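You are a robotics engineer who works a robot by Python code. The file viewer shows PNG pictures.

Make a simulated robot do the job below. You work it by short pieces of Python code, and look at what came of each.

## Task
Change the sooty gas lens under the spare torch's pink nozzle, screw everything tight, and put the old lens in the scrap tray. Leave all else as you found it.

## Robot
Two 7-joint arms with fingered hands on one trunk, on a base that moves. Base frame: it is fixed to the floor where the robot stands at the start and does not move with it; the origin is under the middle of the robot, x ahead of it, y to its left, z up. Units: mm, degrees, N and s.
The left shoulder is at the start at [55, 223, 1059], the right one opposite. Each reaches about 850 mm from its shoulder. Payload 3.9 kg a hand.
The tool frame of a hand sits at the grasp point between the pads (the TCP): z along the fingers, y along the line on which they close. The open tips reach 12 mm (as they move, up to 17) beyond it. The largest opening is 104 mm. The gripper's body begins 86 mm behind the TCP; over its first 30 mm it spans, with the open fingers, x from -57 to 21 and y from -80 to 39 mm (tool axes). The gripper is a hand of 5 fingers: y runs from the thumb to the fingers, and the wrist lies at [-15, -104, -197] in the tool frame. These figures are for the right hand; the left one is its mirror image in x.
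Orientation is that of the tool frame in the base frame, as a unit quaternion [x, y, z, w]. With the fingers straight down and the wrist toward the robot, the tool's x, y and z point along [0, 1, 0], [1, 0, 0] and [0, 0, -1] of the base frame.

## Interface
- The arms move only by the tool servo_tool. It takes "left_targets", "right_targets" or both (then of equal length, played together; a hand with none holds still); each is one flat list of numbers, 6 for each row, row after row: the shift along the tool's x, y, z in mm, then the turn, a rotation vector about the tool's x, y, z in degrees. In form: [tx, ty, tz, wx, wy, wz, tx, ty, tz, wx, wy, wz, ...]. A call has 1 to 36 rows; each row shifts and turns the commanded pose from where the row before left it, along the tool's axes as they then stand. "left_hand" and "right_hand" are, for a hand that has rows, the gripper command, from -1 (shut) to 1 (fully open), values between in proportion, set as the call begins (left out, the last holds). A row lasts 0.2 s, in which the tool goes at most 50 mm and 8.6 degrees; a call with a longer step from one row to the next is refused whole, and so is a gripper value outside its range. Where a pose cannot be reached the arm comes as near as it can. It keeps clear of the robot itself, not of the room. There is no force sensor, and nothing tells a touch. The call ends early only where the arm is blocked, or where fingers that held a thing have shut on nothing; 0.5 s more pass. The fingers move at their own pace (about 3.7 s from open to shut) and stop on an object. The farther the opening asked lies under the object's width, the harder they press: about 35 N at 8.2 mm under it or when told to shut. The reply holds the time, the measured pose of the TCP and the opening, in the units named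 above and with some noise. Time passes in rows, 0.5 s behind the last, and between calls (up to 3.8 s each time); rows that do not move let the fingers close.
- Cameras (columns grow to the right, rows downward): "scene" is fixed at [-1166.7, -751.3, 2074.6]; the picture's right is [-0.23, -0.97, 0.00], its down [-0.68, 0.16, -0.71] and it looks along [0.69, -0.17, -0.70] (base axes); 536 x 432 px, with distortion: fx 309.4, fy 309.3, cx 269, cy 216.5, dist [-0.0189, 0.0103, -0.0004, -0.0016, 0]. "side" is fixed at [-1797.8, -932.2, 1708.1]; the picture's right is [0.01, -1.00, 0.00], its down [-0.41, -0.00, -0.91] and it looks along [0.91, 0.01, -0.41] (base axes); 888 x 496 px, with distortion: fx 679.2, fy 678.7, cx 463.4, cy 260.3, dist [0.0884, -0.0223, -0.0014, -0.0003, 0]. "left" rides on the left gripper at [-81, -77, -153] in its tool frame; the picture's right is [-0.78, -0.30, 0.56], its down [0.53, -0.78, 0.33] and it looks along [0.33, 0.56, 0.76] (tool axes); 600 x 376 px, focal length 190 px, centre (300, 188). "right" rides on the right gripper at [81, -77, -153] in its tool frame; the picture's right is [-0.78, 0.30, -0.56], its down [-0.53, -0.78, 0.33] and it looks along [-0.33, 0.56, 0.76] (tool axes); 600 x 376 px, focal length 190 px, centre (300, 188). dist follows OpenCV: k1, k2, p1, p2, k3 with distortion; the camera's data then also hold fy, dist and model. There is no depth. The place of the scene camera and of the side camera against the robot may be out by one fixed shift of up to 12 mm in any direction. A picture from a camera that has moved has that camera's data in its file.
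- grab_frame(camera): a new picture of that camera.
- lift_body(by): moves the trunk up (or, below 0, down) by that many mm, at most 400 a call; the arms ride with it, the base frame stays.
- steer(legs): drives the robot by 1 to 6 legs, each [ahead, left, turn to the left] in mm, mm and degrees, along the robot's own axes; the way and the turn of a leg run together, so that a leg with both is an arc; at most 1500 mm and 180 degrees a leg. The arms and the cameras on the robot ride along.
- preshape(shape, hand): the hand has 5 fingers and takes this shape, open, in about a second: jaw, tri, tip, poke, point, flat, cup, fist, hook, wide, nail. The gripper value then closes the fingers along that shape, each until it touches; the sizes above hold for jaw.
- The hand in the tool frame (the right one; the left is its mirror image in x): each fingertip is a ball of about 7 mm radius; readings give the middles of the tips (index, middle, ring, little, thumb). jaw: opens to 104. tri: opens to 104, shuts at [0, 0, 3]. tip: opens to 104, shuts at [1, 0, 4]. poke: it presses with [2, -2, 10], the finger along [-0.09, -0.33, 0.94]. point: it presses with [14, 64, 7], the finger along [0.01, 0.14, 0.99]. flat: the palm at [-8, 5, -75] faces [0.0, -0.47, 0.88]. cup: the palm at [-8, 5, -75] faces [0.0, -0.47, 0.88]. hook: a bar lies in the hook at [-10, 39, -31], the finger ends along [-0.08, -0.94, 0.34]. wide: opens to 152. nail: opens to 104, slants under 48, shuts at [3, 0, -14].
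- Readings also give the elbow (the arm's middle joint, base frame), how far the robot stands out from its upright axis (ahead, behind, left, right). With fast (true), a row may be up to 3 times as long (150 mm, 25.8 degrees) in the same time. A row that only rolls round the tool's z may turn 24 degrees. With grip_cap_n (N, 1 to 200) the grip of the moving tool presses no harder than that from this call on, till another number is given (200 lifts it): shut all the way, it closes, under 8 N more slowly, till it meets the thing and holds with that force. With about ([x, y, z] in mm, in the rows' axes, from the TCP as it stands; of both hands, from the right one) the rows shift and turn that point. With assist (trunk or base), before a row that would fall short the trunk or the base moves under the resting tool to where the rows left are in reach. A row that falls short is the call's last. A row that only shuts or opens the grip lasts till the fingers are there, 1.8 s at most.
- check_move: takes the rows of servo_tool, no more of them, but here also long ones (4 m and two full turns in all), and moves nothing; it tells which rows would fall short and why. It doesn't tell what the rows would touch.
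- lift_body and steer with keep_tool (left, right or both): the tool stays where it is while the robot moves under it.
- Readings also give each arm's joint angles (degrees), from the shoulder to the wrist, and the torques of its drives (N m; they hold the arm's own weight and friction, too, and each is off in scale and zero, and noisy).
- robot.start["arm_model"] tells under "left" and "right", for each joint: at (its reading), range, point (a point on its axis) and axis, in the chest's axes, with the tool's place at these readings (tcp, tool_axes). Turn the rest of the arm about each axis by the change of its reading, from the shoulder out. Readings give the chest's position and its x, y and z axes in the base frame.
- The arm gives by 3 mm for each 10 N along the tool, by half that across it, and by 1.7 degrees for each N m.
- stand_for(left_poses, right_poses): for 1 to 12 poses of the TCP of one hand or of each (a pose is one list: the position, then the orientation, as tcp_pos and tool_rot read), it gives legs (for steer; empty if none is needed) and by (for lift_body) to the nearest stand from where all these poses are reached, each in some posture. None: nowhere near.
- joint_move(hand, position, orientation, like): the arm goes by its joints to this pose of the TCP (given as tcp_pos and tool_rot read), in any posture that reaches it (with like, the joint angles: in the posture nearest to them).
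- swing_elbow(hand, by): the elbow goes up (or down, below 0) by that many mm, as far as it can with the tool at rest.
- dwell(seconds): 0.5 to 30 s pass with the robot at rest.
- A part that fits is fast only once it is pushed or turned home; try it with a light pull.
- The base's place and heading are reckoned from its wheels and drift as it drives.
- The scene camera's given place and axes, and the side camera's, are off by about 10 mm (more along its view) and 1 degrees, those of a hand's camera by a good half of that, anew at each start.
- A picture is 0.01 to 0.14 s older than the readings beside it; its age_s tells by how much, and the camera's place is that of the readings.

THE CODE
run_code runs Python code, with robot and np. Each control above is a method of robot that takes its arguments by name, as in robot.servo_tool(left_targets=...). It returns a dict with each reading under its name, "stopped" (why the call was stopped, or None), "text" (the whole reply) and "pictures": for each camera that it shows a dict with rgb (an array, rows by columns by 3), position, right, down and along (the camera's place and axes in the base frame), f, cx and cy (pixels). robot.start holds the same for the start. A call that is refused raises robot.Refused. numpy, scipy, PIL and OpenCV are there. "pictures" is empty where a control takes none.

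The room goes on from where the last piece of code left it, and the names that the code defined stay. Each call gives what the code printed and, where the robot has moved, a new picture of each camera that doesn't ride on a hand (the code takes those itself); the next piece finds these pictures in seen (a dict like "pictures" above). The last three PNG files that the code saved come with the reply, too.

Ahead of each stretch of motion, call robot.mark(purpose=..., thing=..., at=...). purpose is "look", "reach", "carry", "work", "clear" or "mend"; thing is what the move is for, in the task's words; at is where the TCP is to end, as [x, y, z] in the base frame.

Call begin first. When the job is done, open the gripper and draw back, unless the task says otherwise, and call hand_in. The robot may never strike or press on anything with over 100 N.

Request:
begin()

```text
The code runs in /workdir/runs/start0.
time_s: 0.0
left_tcp_pos: [367.1, -45.9, 1190.6]
left_tool_rot: [0.707, 0.707, 0.0, -0.001]
left_gripper_width: 103.5
left_shape: jaw
left_fingertips: [[-5.9, 57.9, 2.2], [11.2, 59.6, 3.8], [27.7, 59.6, -0.6], [43.5, 57.6, -18.7], [0.7, -58.5, 2.7]]
left_joint angles: [136.0, 6.7, -64.7, 93.1, 91.5, -115.2, 86.8]
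left_joint torques: [11.36, 1.89, 5.49, -3.16, -0.75, 0.09, 0.18]
left_elbow: [310.1, 242.7, 1261.8]
right_tcp_pos: [339.1, -370.6, 1156.0]
right_tool_rot: [0.707, 0.707, 0.001, -0.001]
right_gripper_width: 103.7
right_shape: jaw
right_fingertips: [[5.7, 58.3, 3.0], [-11.3, 57.9, 4.1], [-27.8, 59.2, -0.3], [-42.5, 57.0, -19.1], [-0.7, -58.6, 1.1]]
right_joint angles: [32.1, 113.7, 23.2, 113.2, 114.2, -88.0, 30.4]
right_joint torques: [3.16, 9.74, 4.55, -3.6, -0.5, 0.66, 0.08]
right_elbow: [15.8, -522.4, 1191.9]
trunk travel left (down, up): [-182.0, 209.0]
robot x, y, heading: [-1.2, 0.3, -0.2]
stands out: [443.0, 422.0, 306.0, 600.0]
chest position: [16.0, -1.0, 1064.1]
chest axes: [[0.9877, 0.0003, -0.1561], [0.0, 1.0, 0.002], [0.1561, -0.002, 0.9877]]
at 0 s; pictures: scene, side
```

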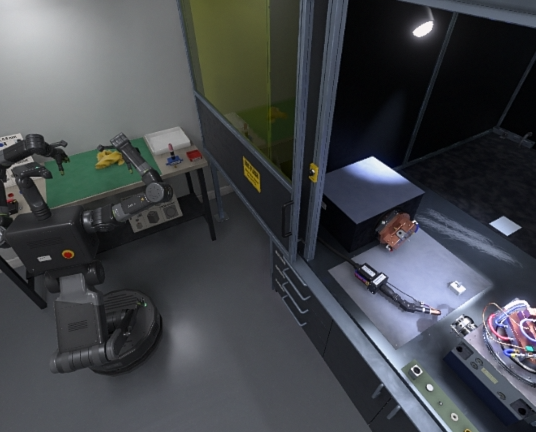

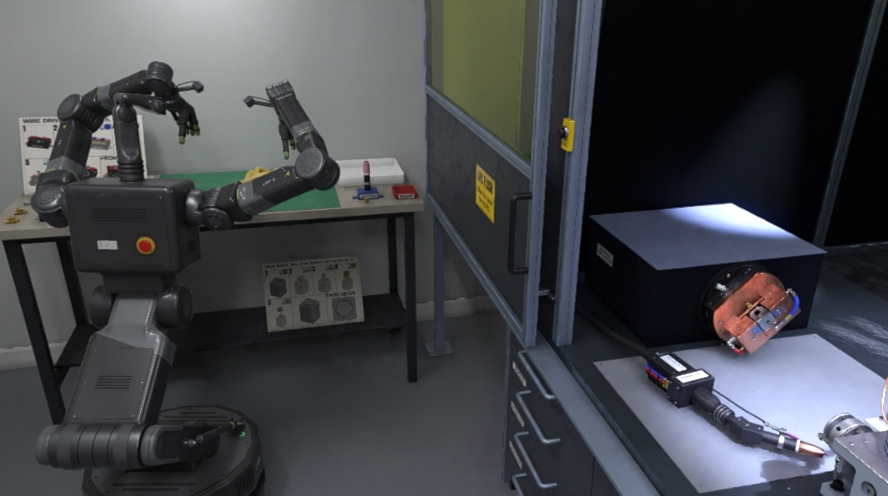

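```python
from PIL import Image
import cv2, json
print(robot.start.keys())
print(robot.start['arm_model'])
P={}
for c in ['scene','side','left','right']:
    r=robot.grab_frame(camera=c)
    p=r['pictures'][c]; P[c]=p
    print(c,{k:v for k,v in p.items() if k!='rgb'},p['rgb'].shape)
def crop(p,box,s,name):
    im=Image.fromarray(p['rgb'] if isinstance(p,dict) else p).crop(box)
    im=im.resize((int(im.width*s),int(im.height*s)),Image.BICUBIC); im.save(name)
crop(P['side'],(300,130,440,230),8,'a.png')
crop(P['right'],(0,0,600,376),2,'b.png')
crop(P['left'],(0,0,600,376),2,'c.png')
```

```text
dict_keys(['stopped', 'text', 'time_s', 'left_tcp_pos', 'left_tool_rot', 'left_gripper_width', 'left_shape', 'left_fingertips', 'left_joint angles', 'left_joint torques', 'left_elbow', 'right_tcp_pos', 'right_tool_rot', 'right_gripper_width', 'right_shape', 'right_fingertips', 'right_joint angles', 'right_joint torques', 'right_elbow', 'trunk travel left (down, up)', 'robot x, y, heading', 'stands out', 'chest position', 'chest axes', 'pictures', 'arm_model'])
{'left': {'at': [135.97, 6.74, -64.75, 93.11, 91.52, -115.18, 86.77], 'range': [[-66.0, 170.0], [-23.0, 147.0], [-147.0, 147.0], [2.0, 144.0], [-164.0, 164.0], [-115.0, 115.0], [-172.0, 172.0]], 'point': [[39.5, 155.6, 0.3], [39.6, 225.2, 0.1], [107.4, 236.8, 70.3], [260.9, 246.1, 241.5], [248.3, 160.1, 288.6], [192.7, -25.5, 357.6], [232.2, -25.6, 319.4]], 'axis': [[-0.0003, -1.0, 0.002], [-0.7193, 0.0016, 0.6947], [-0.69, -0.1186, -0.7141], [0.6852, -0.425, -0.5915], [0.2704, 0.9025, -0.3353], [-0.6942, -0.0586, -0.7174], [-0.7187, 0.0022, 0.6953]], 'slides': [False, False, False, False, False, False, False], 'tcp': [326.6, -41.0, 179.0], 'tool_axes': [[0.0, 1.0, -0.0031], [0.9878, 0.0005, 0.1556], [0.1556, -0.0031, -0.9878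]]}, 'right': {'at': [32.09, 113.68, 23.22, 113.2, 114.16, -88.04, 30.41], 'range': [[-66.0, 170.0], [-23.0, 147.0], [-147.0, 147.0], [2.0, 144.0], [-164.0, 164.0], [-115.0, 115.0], [-172.0, 172.0]], 'point': [[39.5, -151.4, 0.9], [39.4, -220.9, 1.0], [18.4, -310.9, 34.6], [-18.9, -517.5, 128.9], [42.2, -484.0, 199.0], [170.3, -379.7, 321.4], [209.9, -379.8, 283.2]], 'axis': [[-0.0003, -1.0, 0.002], [-0.8471, -0.0008, -0.5315], [-0.2137, -0.9151, 0.342], [-0.7811, 0.3703, 0.5027], [0.6234, 0.5073, 0.595], [0.3513, -0.8616, 0.3664], [0.7195, -0.002, -0.6945]], 'slides': [False, False, False, False, False, False, False], 'tcp': [304.4, -365.2, 142.9], 'tool_axes': [[0.0003, 1.0, -0.0026], [0.9877, 0.0001, 0.1566], [0.1566, -0.0026, -0.9877]]}}
scene {'position': array([-1166.7,  -751.3,  2074.6]), 'right': array([-0.2344, -0.9721,  0.    ]), 'down': array([-0.68  ,  0.1639, -0.7146]), 'along': array([ 0.6947, -0.1675, -0.6995]), 'f': 309.4, 'cx': 269.0, 'cy': 216.5, 'fy': 309.3, 'dist': array([-0.0189,  0.0103, -0.0004, -0.0016,  0.    ]), 'model': 'radial', 'age_s': 0.043} (432, 536, 3)
side {'position': array([-1797.8,  -932.2,  1708.1]), 'right': array([ 0.0109, -0.9999,  0.    ]), 'down': array([-0.4088, -0.0045, -0.9126]), 'along': array([ 0.9126,  0.0099, -0.4088]), 'f': 679.2, 'cx': 463.4, 'cy': 260.3, 'fy': 678.7, 'dist': array([ 0.0884, -0.0223, -0.0014, -0.0003,  0.    ]), 'model': 'radial', 'age_s': 0.025} (496, 888, 3)
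left {'position': array([ 290.6, -127.3, 1341.7]), 'right': array([-0.2958, -0.776 , -0.5571]), 'down': array([-0.7769,  0.5348, -0.3323]), 'along': array([ 0.5558,  0.3345, -0.7611]), 'f': 189.5, 'cx': 300.0, 'cy': 188.0, 'age_s': 0.023} (376, 600, 3)
right {'position': array([ 263.3, -288.4, 1309.1]), 'right': array([ 0.295 , -0.7775,  0.5554]), 'down': array([-0.7774, -0.5332, -0.3337]), 'along': array([ 0.5556, -0.3334, -0.7617]), 'f': 189.5, 'cx': 300.0, 'cy': 188.0, 'age_s': 0.03} (376, 600, 3)
at 0 s; pictures: a.png, b.png, c.png
```

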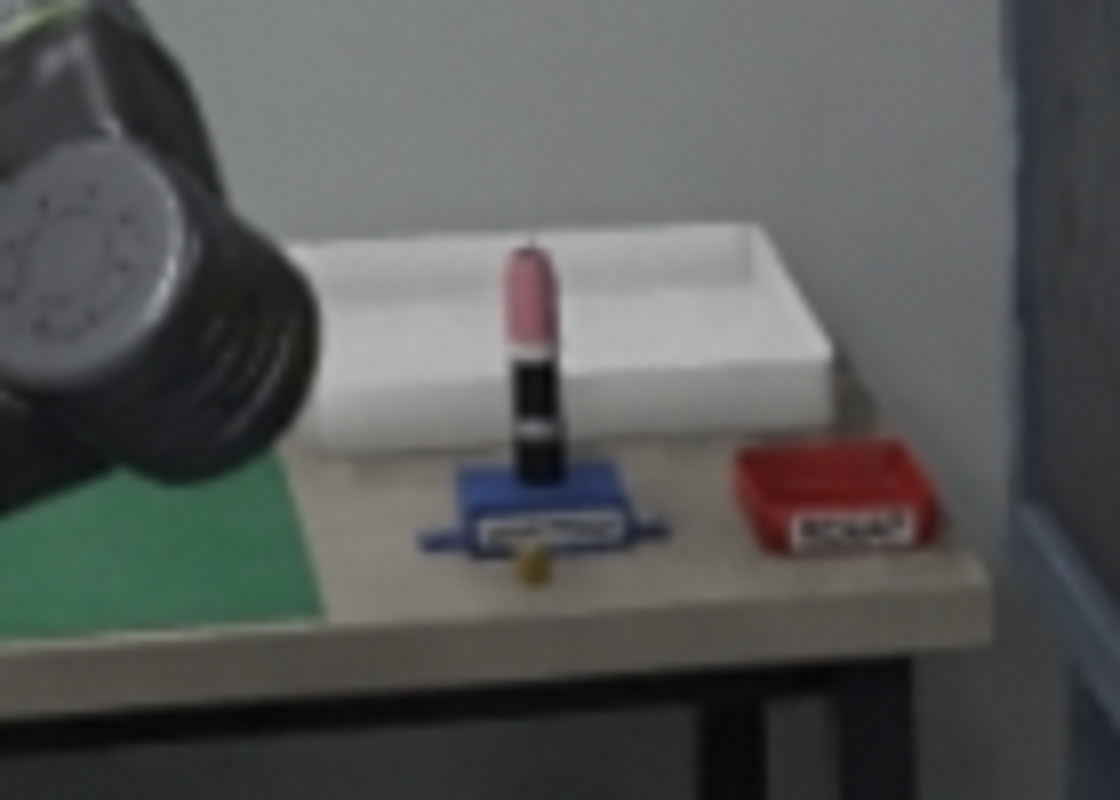

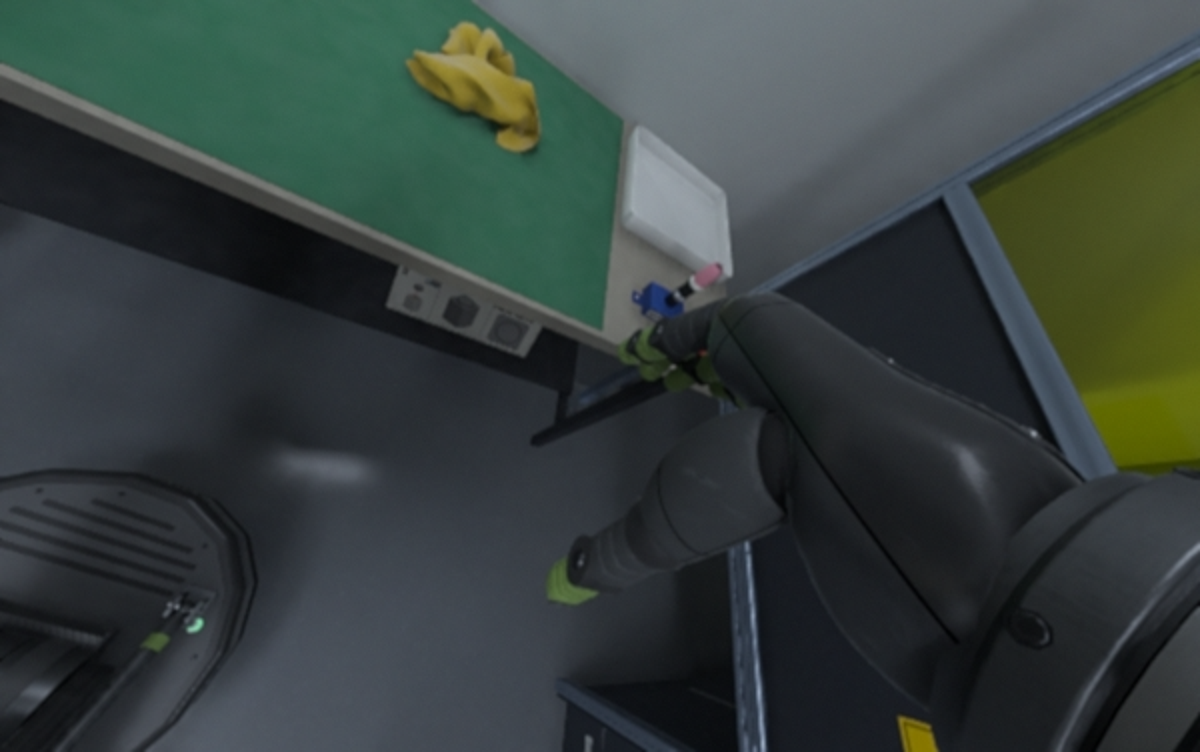

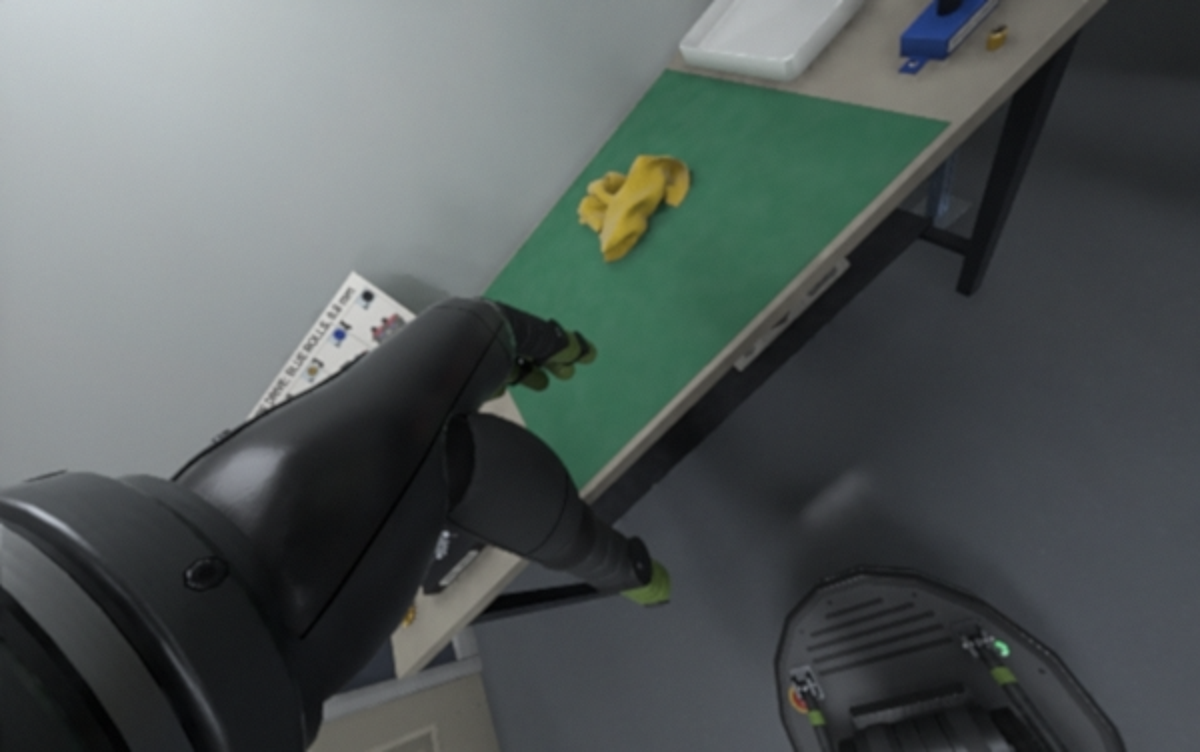

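```python
from scipy.spatial.transform import Rotation as Rot
def grab(c,n=1):
    ps=[robot.grab_frame(camera=c)['pictures'][c] for _ in range(n)]
    p=dict(ps[0]); p['rgb']=np.mean([q['rgb'] for q in ps],0).round().astype(np.uint8)
    for k in ['position','right','down','along']: p[k]=np.mean([q[k] for q in ps],0)
    return p
def ray(p,u,v):
    K=np.array([[p['f'],0,p['cx']],[0,p.get('fy',p['f']),p['cy']],[0,0,1.]])
    d=np.array(p.get('dist',np.zeros(5)),float)
    x,y=cv2.undistortPoints(np.array([[[u,v]]],float),K,d)[0,0]
    r=x*p['right']+y*p['down']+p['along']; return np.array(p['position'],float),r/np.linalg.norm(r)
def proj(p,X):
    X=np.atleast_2d(X)-p['position']; c=np.stack([X@p['right'],X@p['down'],X@p['along']],1)
    K=np.array([[p['f'],0,p['cx']],[0,p.get('fy',p['f']),p['cy']],[0,0,1.]])
    d=np.array(p.get('dist',np.zeros(5)),float)
    return cv2.projectPoints(c.astype(float),np.zeros(3),np.zeros(3),K,d)[0][:,0]
def tri(obs):
    A=np.zeros((3,3));b=np.zeros(3);rs=[ray(*o) for o in obs]
    for o,d in rs:
        M=np.eye(3)-np.outer(d,d);A+=M;b+=M@o
    X=np.linalg.solve(A,b)
    return X,[round(float(np.linalg.norm(np.cross(X-o,d))),1) for o,d in rs]
def onz(p,u,v,z):
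    o,d=ray(p,u,v); return o+d*(z-o[2])/d[2]
P0={c:grab(c,8) for c in ['scene','side','left','right']}
crop(P0['scene'],(130,115,220,185),12,'a.png')
crop(P0['side'],(0,90,440,350),3,'b.png')
crop(P0['right'],(290,110,390,190),10,'c.png')
```

```text
at 0 s; pictures: a.png, b.png, c.png
```

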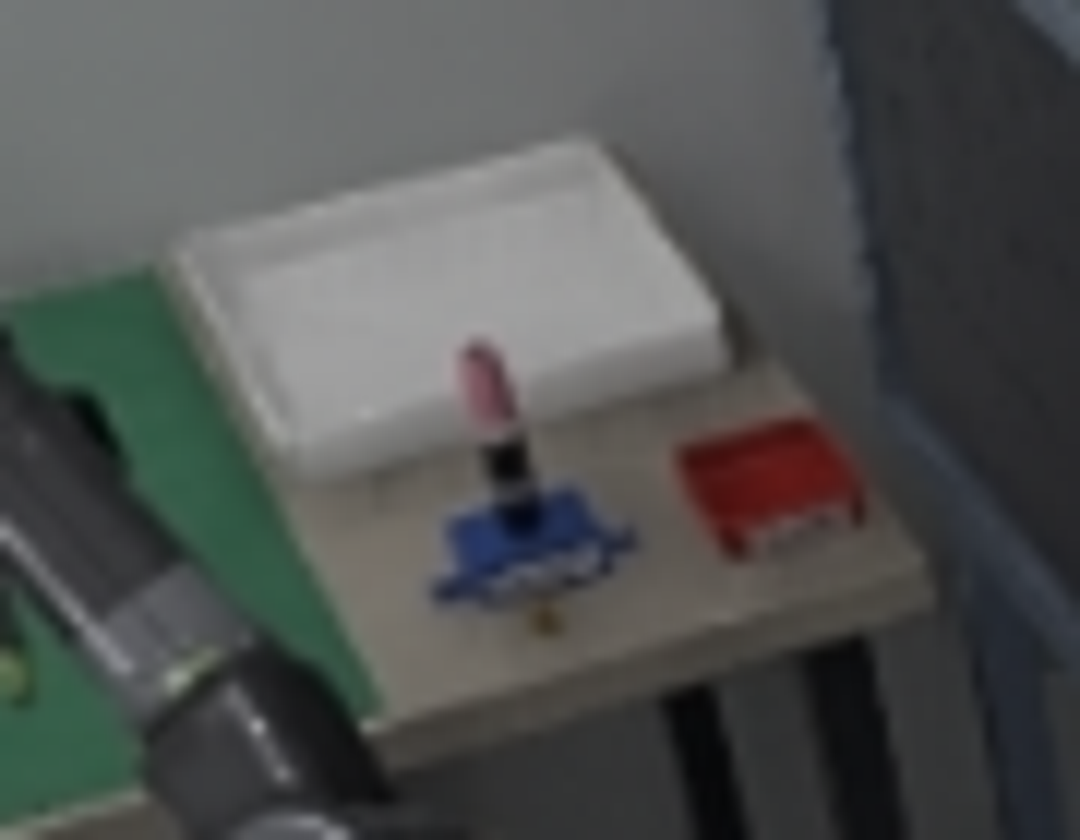

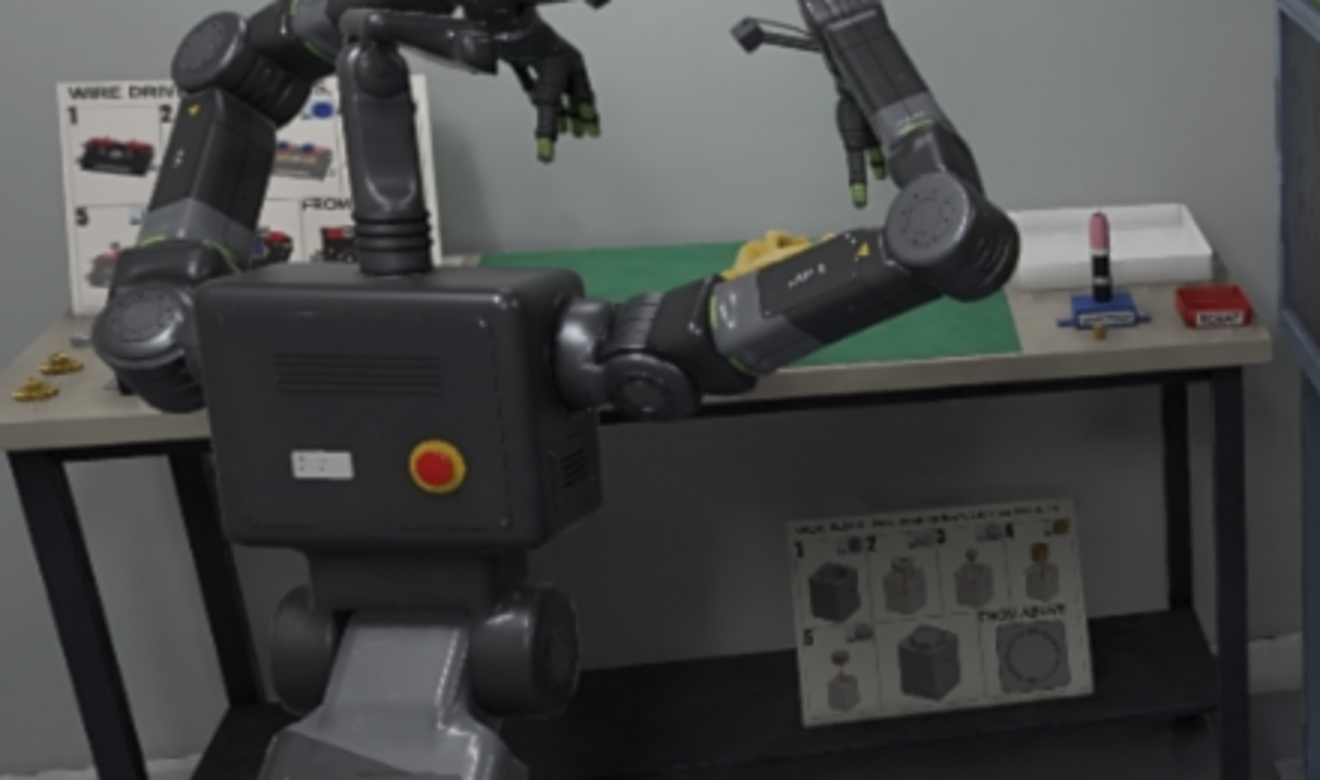

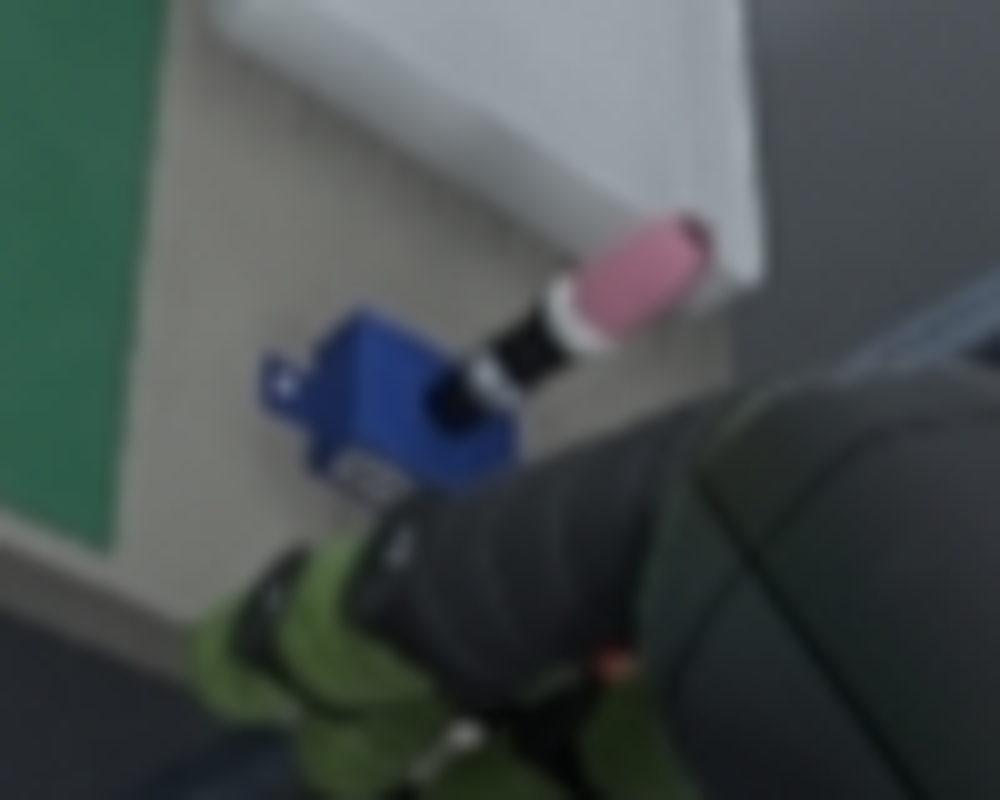

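```python
# pixel helper: crop coordinate -> image coordinate (pixel centres at integer)
def cp(box,s,u,v): return box[0]+u/s-0.5, box[1]+v/s-0.5
S=lambda u,v:(P0['scene'],*cp((130,115),12,u,v))
D=lambda u,v:(P0['side'],*cp((300,130),8,u,v))
Rr=lambda u,v:(P0['right'],*cp((290,110),10,u,v))
L=lambda u,v:(P0['left'],*cp((0,0),2,u,v))
print('nozzle top',tri([S(476,345),D(530,250),Rr(692,230)]))
print('nozzle bottom',tri([S(497,425),D(534,343),Rr(600,305)]))
print('stem base',tri([S(522,520),D(541,478),Rr(450,405)]))
print('lens',tri([S(545,620),D(534,567),L(996,38)]))
print('mat corner',tri([S(383,715),D(325,620),Rr(110,555),L(949,123)]))
print('ear',tri([S(447,592),D(435,540),Rr(286,385),L(912,65)]))
print('table corner',tri([S(928,562),D(990,582)]))
print('scrap',tri([S(770,490),D(835,490)]))
crop(P0['left'],(420,0,560,70),8,'a.png')
crop(P0['side'],(340,150,430,215),12,'b.png')
crop(P0['scene'],(0,80,330,432),3,'c.png')
```

```text
nozzle top (array([ 767.90808897, -530.29320482,  992.66032172]), [16.3, 12.9, 29.0])
nozzle bottom (array([ 766.53391046, -531.64341688,  946.9379705 ]), [20.8, 13.9, 34.2])
stem base (array([ 777.25261163, -531.61622855,  873.41127216]), [18.3, 14.1, 31.5])
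lens (array([ 695.64811451, -539.22834997,  854.76943469]), [15.9, 14.1, 28.9])
mat corner (array([ 653.29646023, -450.59763272,  845.0551485 ]), [25.0, 19.5, 22.9, 21.9])
ear (array([ 758.92288505, -485.19832975,  853.1436787 ]), [26.6, 21.3, 25.6, 22.4])
table corner (array([ 701.78162449, -751.82409313,  835.46072307]), [2.7, 2.7])
scrap (array([ 757.62883621, -670.72354207,  862.71628398]), [0.7, 0.7])
at 0 s; pictures: a.png, b.png, c.png
```

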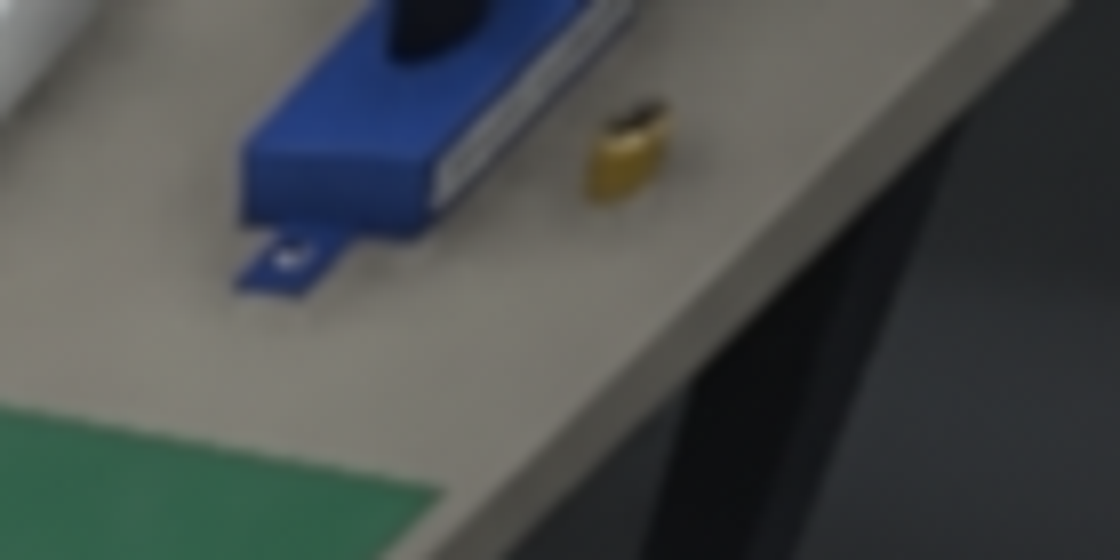

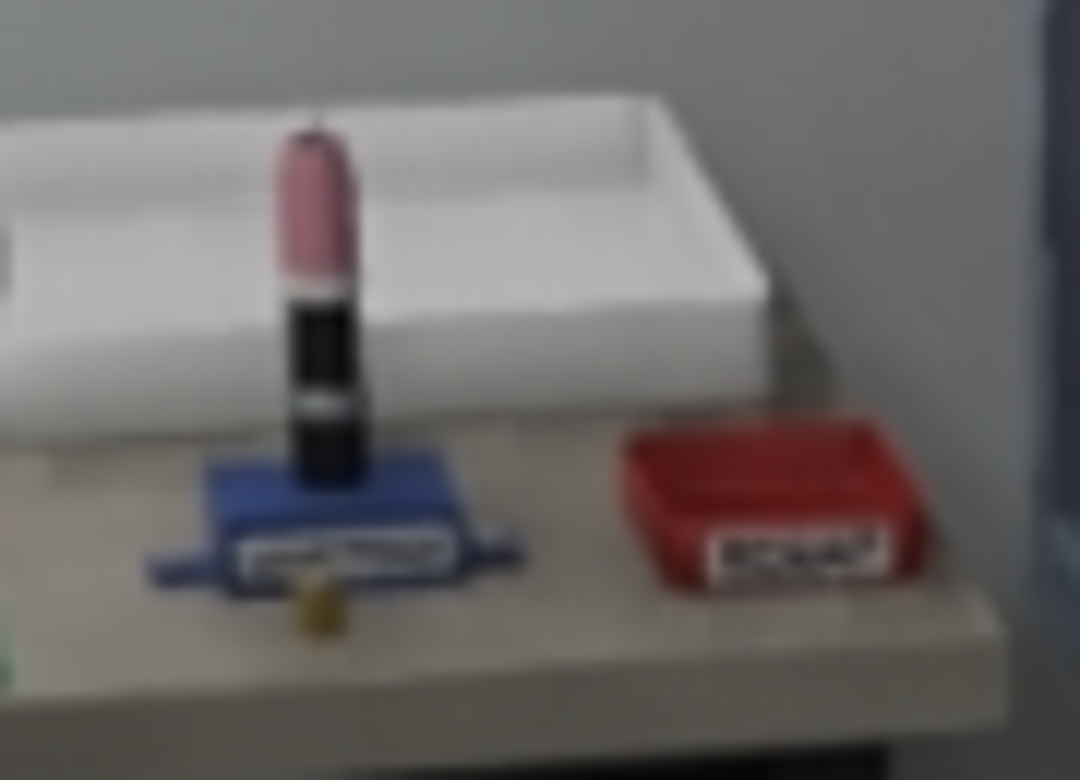

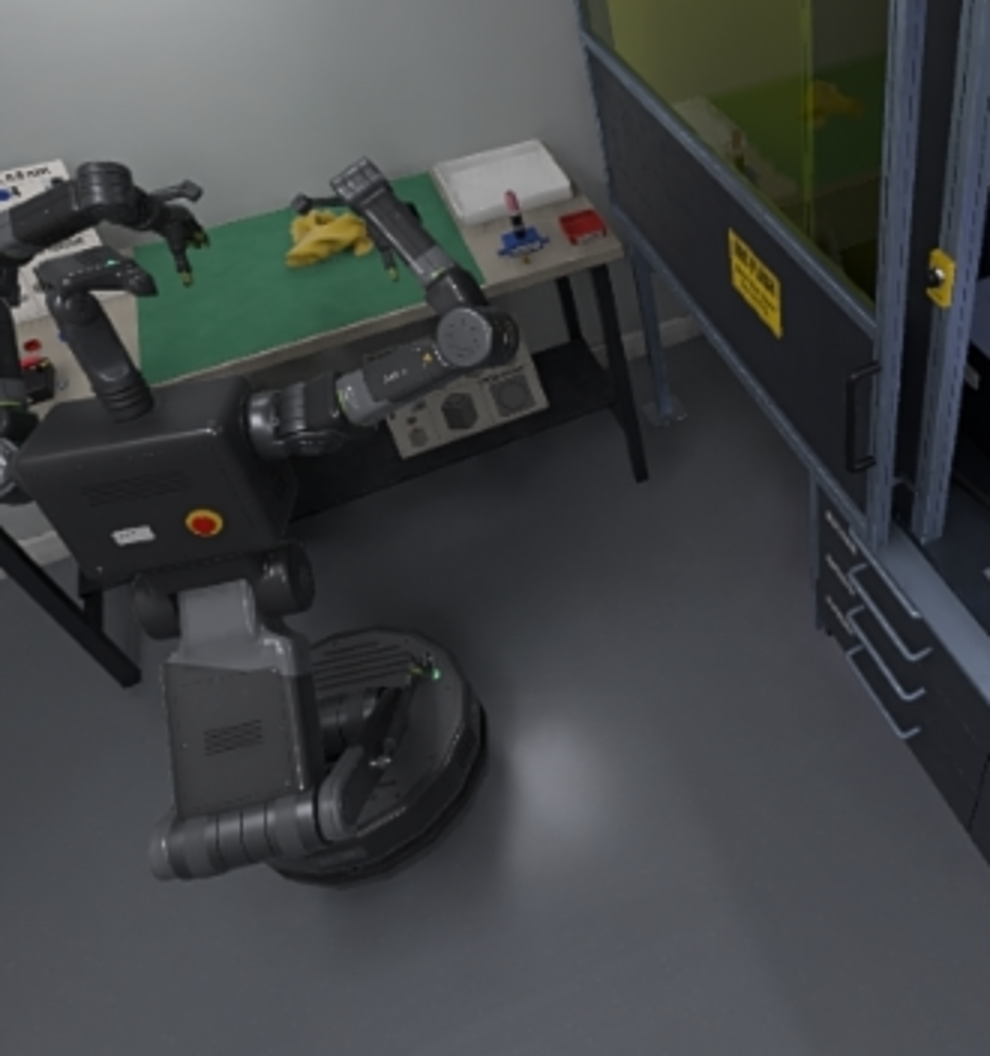

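```python
np.set_printoptions(precision=1,suppress=True,linewidth=160)
R2=lambda u,v:(P0['right'],*cp((0,0),2,u,v))
print('mat corner',tri([Rr(110,555),L(949,123)]))
print('ear',tri([Rr(286,385),L(912,65)]))
print('mat far corner',tri([R2(623,121),L(667,69)]))
print('stem',tri([Rr(450,405),L(950,5)]))
for z in (840,850):
    print(z,'edge',onz(*R2(0,64),z),onz(*R2(602,330),z),onz(*R2(615,345),z),onz(*L(1090,0),z),onz(*L(580,492),z))
    print('lens',onz(*L(995,45),z),'ear',onz(*Rr(286,385),z),onz(*L(912,65),z))
sc=lambda u,v:(P0['scene'],u,v); sd=lambda u,v:(P0['side'],u,v)
print('door rail far',tri([sc(195,94),sd(428,90)]),'door rail near',tri([sc(292,190),sd(531,172)]))
print('sign',tri([sc(251.5,174),sd(485,193)]),'handle',tri([sc(285,220),sd(512,235)]))
print('door foot',tri([sc(221,216),sd(438,348)]),'table foot',tri([sc(214,239),sd(412,380)]))
print('cab',tri([sc(272,240),sd(508,326)]))
print(proj(P0['side'],robot.start['right_tcp_pos']+np.array([-58.6,0,0])),proj(P0['scene'],robot.start['right_tcp_pos']+np.array([-58.6,0,0])))
import inspect
print([m for m in dir(robot) if not m.startswith('_')])
def Rz(a): return Rot.from_euler('z',a,degrees=True).as_matrix()
R0=np.array([[0,1,0],[1,0,0],[0,0,-1.]]).T
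def Rd(a): return Rz(a)@R0
def q(R): return Rot.from_matrix(R).as_quat().tolist()
for hand in ['right','left']:
    for rng in [(-90,-45,0,45,90),(-120,-60,0,60,120),(-150,-90,-30,30)]:
        r=robot.stand_for(**{hand+'_poses':[[750,-540,975]+q(Rd(a)) for a in rng]})
        print(hand,rng,r['text'])
```

```text
mat corner (array([ 637.5, -444.1,  892.3]), [2.0, 2.0])
ear (array([ 737.7, -475.5,  901.3]), [2.3, 2.3])
mat far corner (array([1134.2, -302.4,  907.1]), [2.0, 2.0])
stem (array([ 744.7, -519.8,  933. ]), [2.2, 2.2])
840 edge [513.8 171.4 840. ] [ 689.3 -464.2  840. ] [ 679.2 -497.   840. ] [ 704.  -650.5  840. ] [493.7 198.6 840. ]
lens [ 734.8 -577.1  840. ] ear [ 813.  -505.3  840. ] [ 796.5 -521.6  840. ]
850 edge [508.4 161.6 850. ] [ 680.2 -460.4  850. ] [ 670.3 -492.6  850. ] [ 695.7 -640.1  850. ] [489.7 192.1 850. ]
lens [ 725.9 -568.2  850. ] ear [ 801.3 -500.7  850. ] [ 786.4 -513.8  850. ]
door rail far (array([ 946. , -756.6, 1215.7]), [5.9, 5.9]) door rail near (array([ -193. , -1083.5,  1227.8]), [4.3, 4.3])
sign (array([ 213.5, -980.7, 1037.6]), [3.5, 3.5]) handle (array([ -216.7, -1046.1,  1074. ]), [10.1, 10.1])
door foot (array([1016.4, -790.8,  -12.4]), [11.7, 11.7]) table foot (array([ 719.2, -691.5,    5.9]), [13.0, 13.0])
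cab (array([   22.3, -1052.9,   674.1]), [4.0, 4.0])
[[289.9 148.2]] [[130.7 164.8]]
['Refused', 'start']
right (-90, -45, 0, 45, 90) legs: [[300.0, -150.0, 0.0]]
by: 0.0
right (-120, -60, 0, 60, 120) legs: [[300.0, -225.0, 0.0]]
by: 0.0
right (-150, -90, -30, 30) legs: [[300.0, -150.0, 0.0]]
by: 0.0
left (-90, -45, 0, 45, 90) legs: [[450.0, -450.0, 0.0]]
by: 0.0
left (-120, -60, 0, 60, 120) legs: [[375.0, -525.0, 0.0]]
by: 0.0
left (-150, -90, -30, 30) legs: [[375.0, -450.0, 0.0]]
by: 0.0
at 0 s; pictures: scene, side
```

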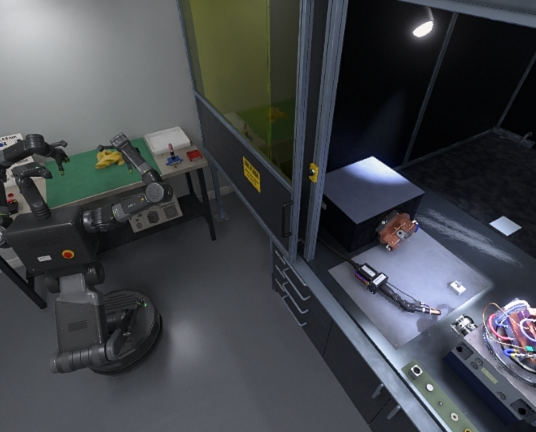

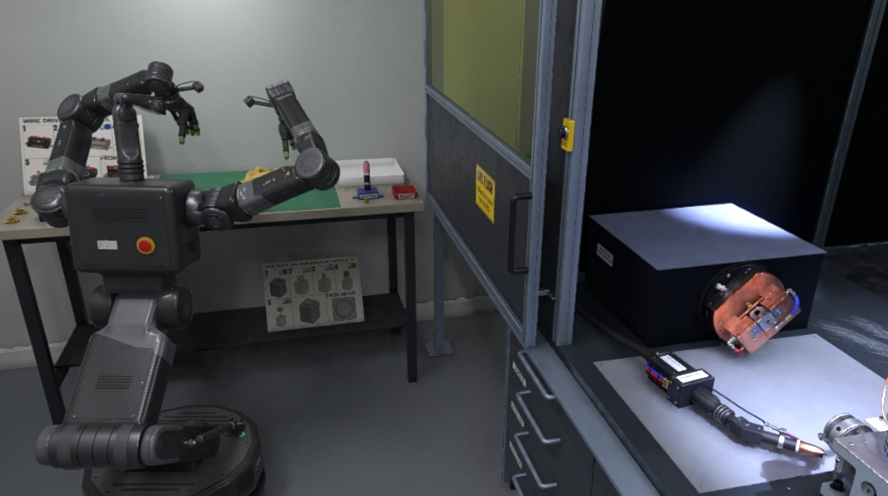

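```python
def state():
    return robot.grab_frame(camera='scene')
st=state(); print(st['text'])
def pose(st,h): return np.array(st[h+'_tcp_pos'],float),Rot.from_quat(st[h+'_tool_rot']).as_matrix()
def row(p0,Ra,p1,Rb):
    return list(Ra.T@(np.array(p1)-p0))+list(Rot.from_matrix(Ra.T@Rb).as_rotvec(degrees=True))
p,Rm=pose(robot.start,'right')
rows=row(p,Rm,[520,-60,850],Rd(0))+[0,0,0,0,0,20]*9
r=robot.check_move(right_targets=[float(x) for x in rows]); print(r)
rows=row(p,Rm,[520,-60,850],Rd(0))+[0,0,0,0,0,-20]*12
r=robot.check_move(right_targets=[float(x) for x in rows]); print(r)
```

```text
taken
{'stopped': None, 'text': 'right hand would fall short: row 1, 2, 3, 4, 5, 6, 7, 8, 9, 10 (row 1: joint 1, 2 at its end (1 is at the shoulder); short by 35.0 mm and 0.0 degrees; another posture of the arm reaches the last pose; with assist the robot looks for a place from which the rows are in reach)\nright fingertips at the last pose, as now bent (base frame): [[462.0, -65.0, 847.0], [461.0, -48.0, 846.0], [461.0, -31.0, 850.0], [463.0, -16.0, 869.0], [579.0, -59.0, 849.0]]', 'right hand would fall short': 'row 1, 2, 3, 4, 5, 6, 7, 8, 9, 10 (row 1: joint 1, 2 at its end (1 is at the shoulder); short by 35.0 mm and 0.0 degrees; another posture of the arm reaches the last pose; with assist the robot looks for a place from which the rows are in reach)', 'right fingertips at the last pose, as now bent (base frame)': [[462.0, -65.0, 847.0], [461.0, -48.0, 846.0], [461.0, -31.0, 850.0], [463.0, -16.0, 869.0], [579.0, -59.0, 849.0]], 'pictures': {}}
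{'stopped': None, 'text': 'right hand would fall short: row 1, 2, 6, 7, 8, 9, 10, 11, 12, 13 (row 1: joint 1, 2 at its end (1 is at the shoulder); short by 35.0 mm and 0.0 degrees; another posture of the arm reaches the last pose; with assist the robot looks for a place from which the rows are in reach)\nright fingertips at the last pose, as now bent (base frame): [[496.0, -112.0, 848.0], [481.0, -104.0, 847.0], [466.0, -96.0, 851.0], [454.0, -87.0, 870.0], [549.0, -8.0, 848.0]]', 'right hand would fall short': 'row 1, 2, 6, 7, 8, 9, 10, 11, 12, 13 (row 1: joint 1, 2 at its end (1 is at the shoulder); short by 35.0 mm and 0.0 degrees; another posture of the arm reaches the last pose; with assist the robot looks for a place from which the rows are in reach)', 'right fingertips at the last pose, as now bent (base frame)': [[496.0, -112.0, 848.0], [481.0, -104.0, 847.0], [466.0, -96.0, 851.0], [454.0, -87.0, 870.0], [549.0, -8.0, 848.0]], 'pictures': {}}
at 0 s; pictures: scene, side
```

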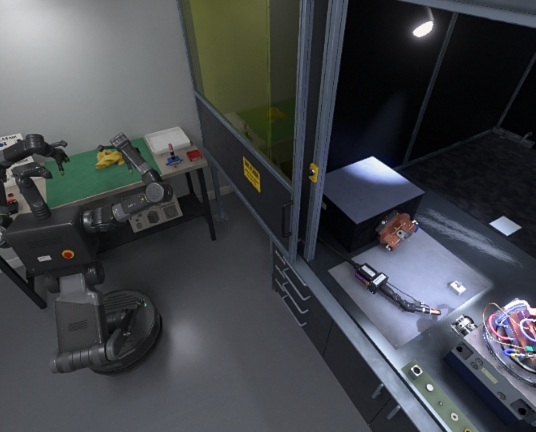

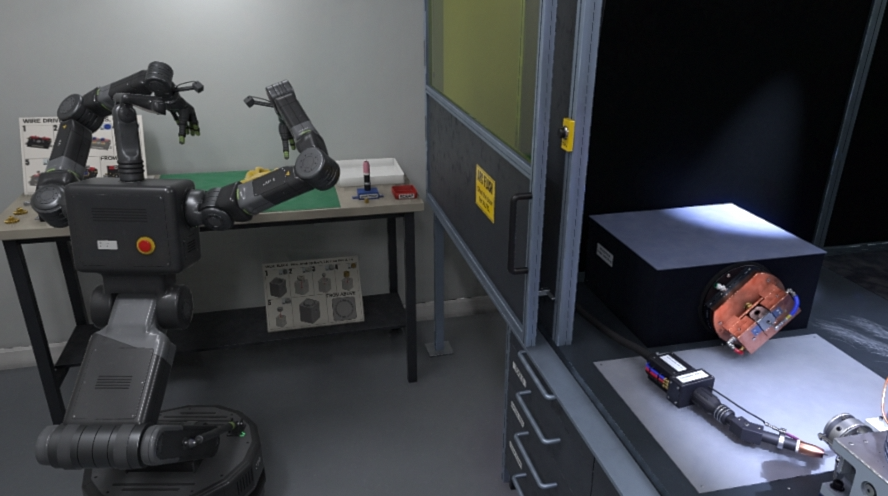

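```python
from scipy.optimize import least_squares
AM=robot.start['arm_model']
def rotm(a,t):
    K=np.array([[0,-a[2],a[1]],[a[2],0,-a[0]],[-a[1],a[0],0]]); return np.eye(3)+np.sin(t)*K+(1-np.cos(t))*K@K
def fk(h,qd):
    m=AM[h]; R=np.eye(3); t=np.zeros(3); pts=[];axs=[]
    for i in range(7):
        a=np.array(m['axis'][i]);a=a/np.linalg.norm(a); p=np.array(m['point'][i])
        pts.append(R@p+t); axs.append(R@a)
        Ri=rotm(a,np.radians(qd[i]-m['at'][i])); t=R@(p-Ri@p)+t; R=R@Ri
    return R@np.array(m['tcp'])+t,R@np.array(m['tool_axes']).T,np.array(pts),np.array(axs)
def ik(h,pc,Rc,q0,marg=4,it=60):
    rg=np.array(AM[h]['range']); lo=rg[:,0]+marg; hi=rg[:,1]-marg; qd=np.clip(np.array(q0,float),lo,hi); mid=rg.mean(1); half=(hi-lo)/2
    for k in range(it):
        p,R,pts,axs=fk(h,qd)
        e=np.r_[(pc-p)/300,Rot.from_matrix(Rc@R.T).as_rotvec()]
        J=np.vstack([np.cross(axs,p-pts).T/300,axs.T])
        if np.linalg.norm(e)<1e-3 and k>5: break
        free=np.ones(7,bool)
        for _ in range(3):
            Jf=J*free; Jp=Jf.T@np.linalg.inv(Jf@Jf.T+1e-4*np.eye(6))
            dq=Jp@e+(k<6)*(np.diag(free*1.)-Jp@Jf)@(-0.2*((qd-mid)/half)**3)
            dq=np.degrees(dq); dq*=min(1,15/max(1e-9,abs(dq).max()))
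            bad=((qd<=lo+1e-6)&(dq<0))|((qd>=hi-1e-6)&(dq>0))
            if not bad.any(): break
            free&=~bad
        qd=np.clip(qd+dq,lo,hi)
    return qd,np.linalg.norm(e)<3e-3
CH=np.array(robot.start['chest axes']).T; CP=np.array(robot.start['chest position'])
def yawrange(h,rel,up):
    pc=CH.T@(np.array(rel)-CP-[0,0,up]); a0=45 if h=='right' else -45
    q0,ok=ik(h,pc,CH.T@Rd(a0),[50,50,-20 if h=='left' else 20,80,60 if h=='right' else -60,-40,0],it=150)
    if not ok: return None
    out=[]
    for s in (-1,1):
        qq=q0;a=a0
        while abs(a-a0)<200:
            q1,ok=ik(h,pc,CH.T@Rd(a+s*10),qq,it=30)
            if not ok or abs(q1-qq).max()>45: break
            a+=s*10;qq=q1
        out.append(a)
    return out,q0.round()
for up in (0,100,200):
  for rel in ([450,0,1000],[520,0,1000],[600,0,1000],[520,-120,1000],[520,-250,1000],[600,-250,1000]):
    print(up,rel,'R',yawrange('right',rel,up),'L',yawrange('left',rel,up))
```

```text
0 [450, 0, 1000] R ([-125, 185], array([  86.,   19.,  -46.,  112.,   67., -101.,   33.])) L ([-185, 115], array([  86.,   18.,  -47.,  112.,   67., -101.,   33.]))
0 [520, 0, 1000] R ([-95, 155], array([ 86.,  16., -46.,  97.,  64., -97.,  21.])) L ([-155, 95], array([  81.,   11.,  -38.,   97.,   57., -103.,   17.]))
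0 [600, 0, 1000] R ([-75, 105], array([ 90.,  11., -46.,  77.,  62., -90.,   7.])) L ([-105, 75], array([  80.,   -4.,  -21.,   76.,   37., -105.,   -6.]))
0 [520, -120, 1000] R ([-125, 155], array([ 83.,  34., -41., 103.,  74., -96.,  12.])) L ([-125, 45], array([ 93.,   1., -56.,  83.,  60., -90.,  27.]))
0 [520, -250, 1000] R ([-125, 145], array([ 79.,  49., -33.,  99.,  84., -95.,  -4.])) L ([-75, -35], array([104., -19., -66.,  55.,  63., -78.,  27.]))
0 [600, -250, 1000] R ([-115, 105], array([ 85.,  40., -38.,  78.,  78., -94., -15.])) L None
100 [450, 0, 1000] R ([-115, 225], array([ 69.,  20., -48., 118.,  54., -97.,  28.])) L ([-225, 115], array([  64.,   15.,  -42.,  117.,   49., -102.,   24.]))
100 [520, 0, 1000] R ([-115, 175], array([ 72.,  18., -47., 102.,  54., -91.,  18.])) L ([-175, 115], array([  62.,    5.,  -31.,  102.,   39., -104.,    6.]))
100 [600, 0, 1000] R ([-85, 115], array([ 77.,  13., -47.,  82.,  55., -84.,   6.])) L ([-115, 85], array([  64.,   -9.,  -14.,   82.,   23., -102.,  -15.]))
100 [520, -120, 1000] R ([-125, 205], array([ 68.,  35., -39., 108.,  65., -89.,   8.])) L ([-135, 45], array([  60.,  -19.,  -28.,   88.,   17., -103.,    0.]))
100 [520, -250, 1000] R ([-135, 195], array([ 61.,  51., -30., 104.,  78., -85.,  -8.])) L ([-85, -25], array([ 85., -19., -62.,  62.,  45., -78.,  26.]))
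100 [600, -250, 1000] R ([-135, 125], array([ 71.,  41., -35.,  84.,  74., -85., -18.])) L None
200 [450, 0, 1000] R ([-75, 235], array([ 52.,  20., -47., 117.,  40., -89.,  19.])) L ([-235, 75], array([ 47.,  15., -42., 117.,  36., -93.,  14.]))
200 [520, 0, 1000] R ([-115, 205], array([ 57.,  17., -46., 102.,  43., -84.,  11.])) L ([-205, 115], array([ 46.,   3., -28., 102.,  29., -95.,  -4.]))
200 [600, 0, 1000] R ([-85, 115], array([ 65.,  12., -46.,  81.,  47., -77.,   1.])) L ([-115, 85], array([ 53.,  -7., -17.,  81.,  22., -90., -18.]))
200 [520, -120, 1000] R ([-115, 215], array([ 52.,  34., -38., 107.,  55., -81.,   2.])) L ([-135, 45], array([ 46., -19., -28.,  88.,  10., -92.,  -7.]))
200 [520, -250, 1000] R ([-125, 195], array([ 46.,  49., -27., 104.,  70., -77., -14.])) L ([-85, -25], array([ 72., -19., -62.,  61.,  34., -71.,  23.]))
200 [600, -250, 1000] R ([-145, 125], array([ 58.,  40., -32.,  83.,  69., -77., -23.])) L None
at 0 s; pictures: none, as the robot has not moved
```

```python
crop(P0['side'],(160,70,340,190),6,'a.png')
crop(P0['scene'],(40,120,180,210),8,'b.png')
im=(255*(P0['right']['rgb']/255.)**0.6).astype(np.uint8)
crop(im,(0,0,600,376),2,'c.png')
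for h in ['left','right']:
    p,Rm=pose(robot.start,h); T=p+np.array(robot.start[h+'_fingertips'])@Rm.T
    print(h,(proj(P0['side'],T)+.5-[160,70])*6,(proj(P0['scene'],T)+.5-[40,120])*8)
```

```text
left [[247.3 337.6]
 [216.9 339.3]
 [184.5 330.7]
 [147.3 297.4]
 [152.5 389.3]] [[220.7 263.4]
 [194.2 267.5]
 [163.6 265. ]
 [123.1 245.7]
 [168.1 365.9]]
right [[824.7 421.8]
 [856.2 424.4]
 [886.5 416.2]
 [909.5 383.1]
 [784.1 474.2]] [[735.2 269.6]
 [761.9 268.1]
 [785.6 258.4]
 [800.  233.2]
 [731.  363.6]]
at 0 s; pictures: a.png, b.png, c.png
```

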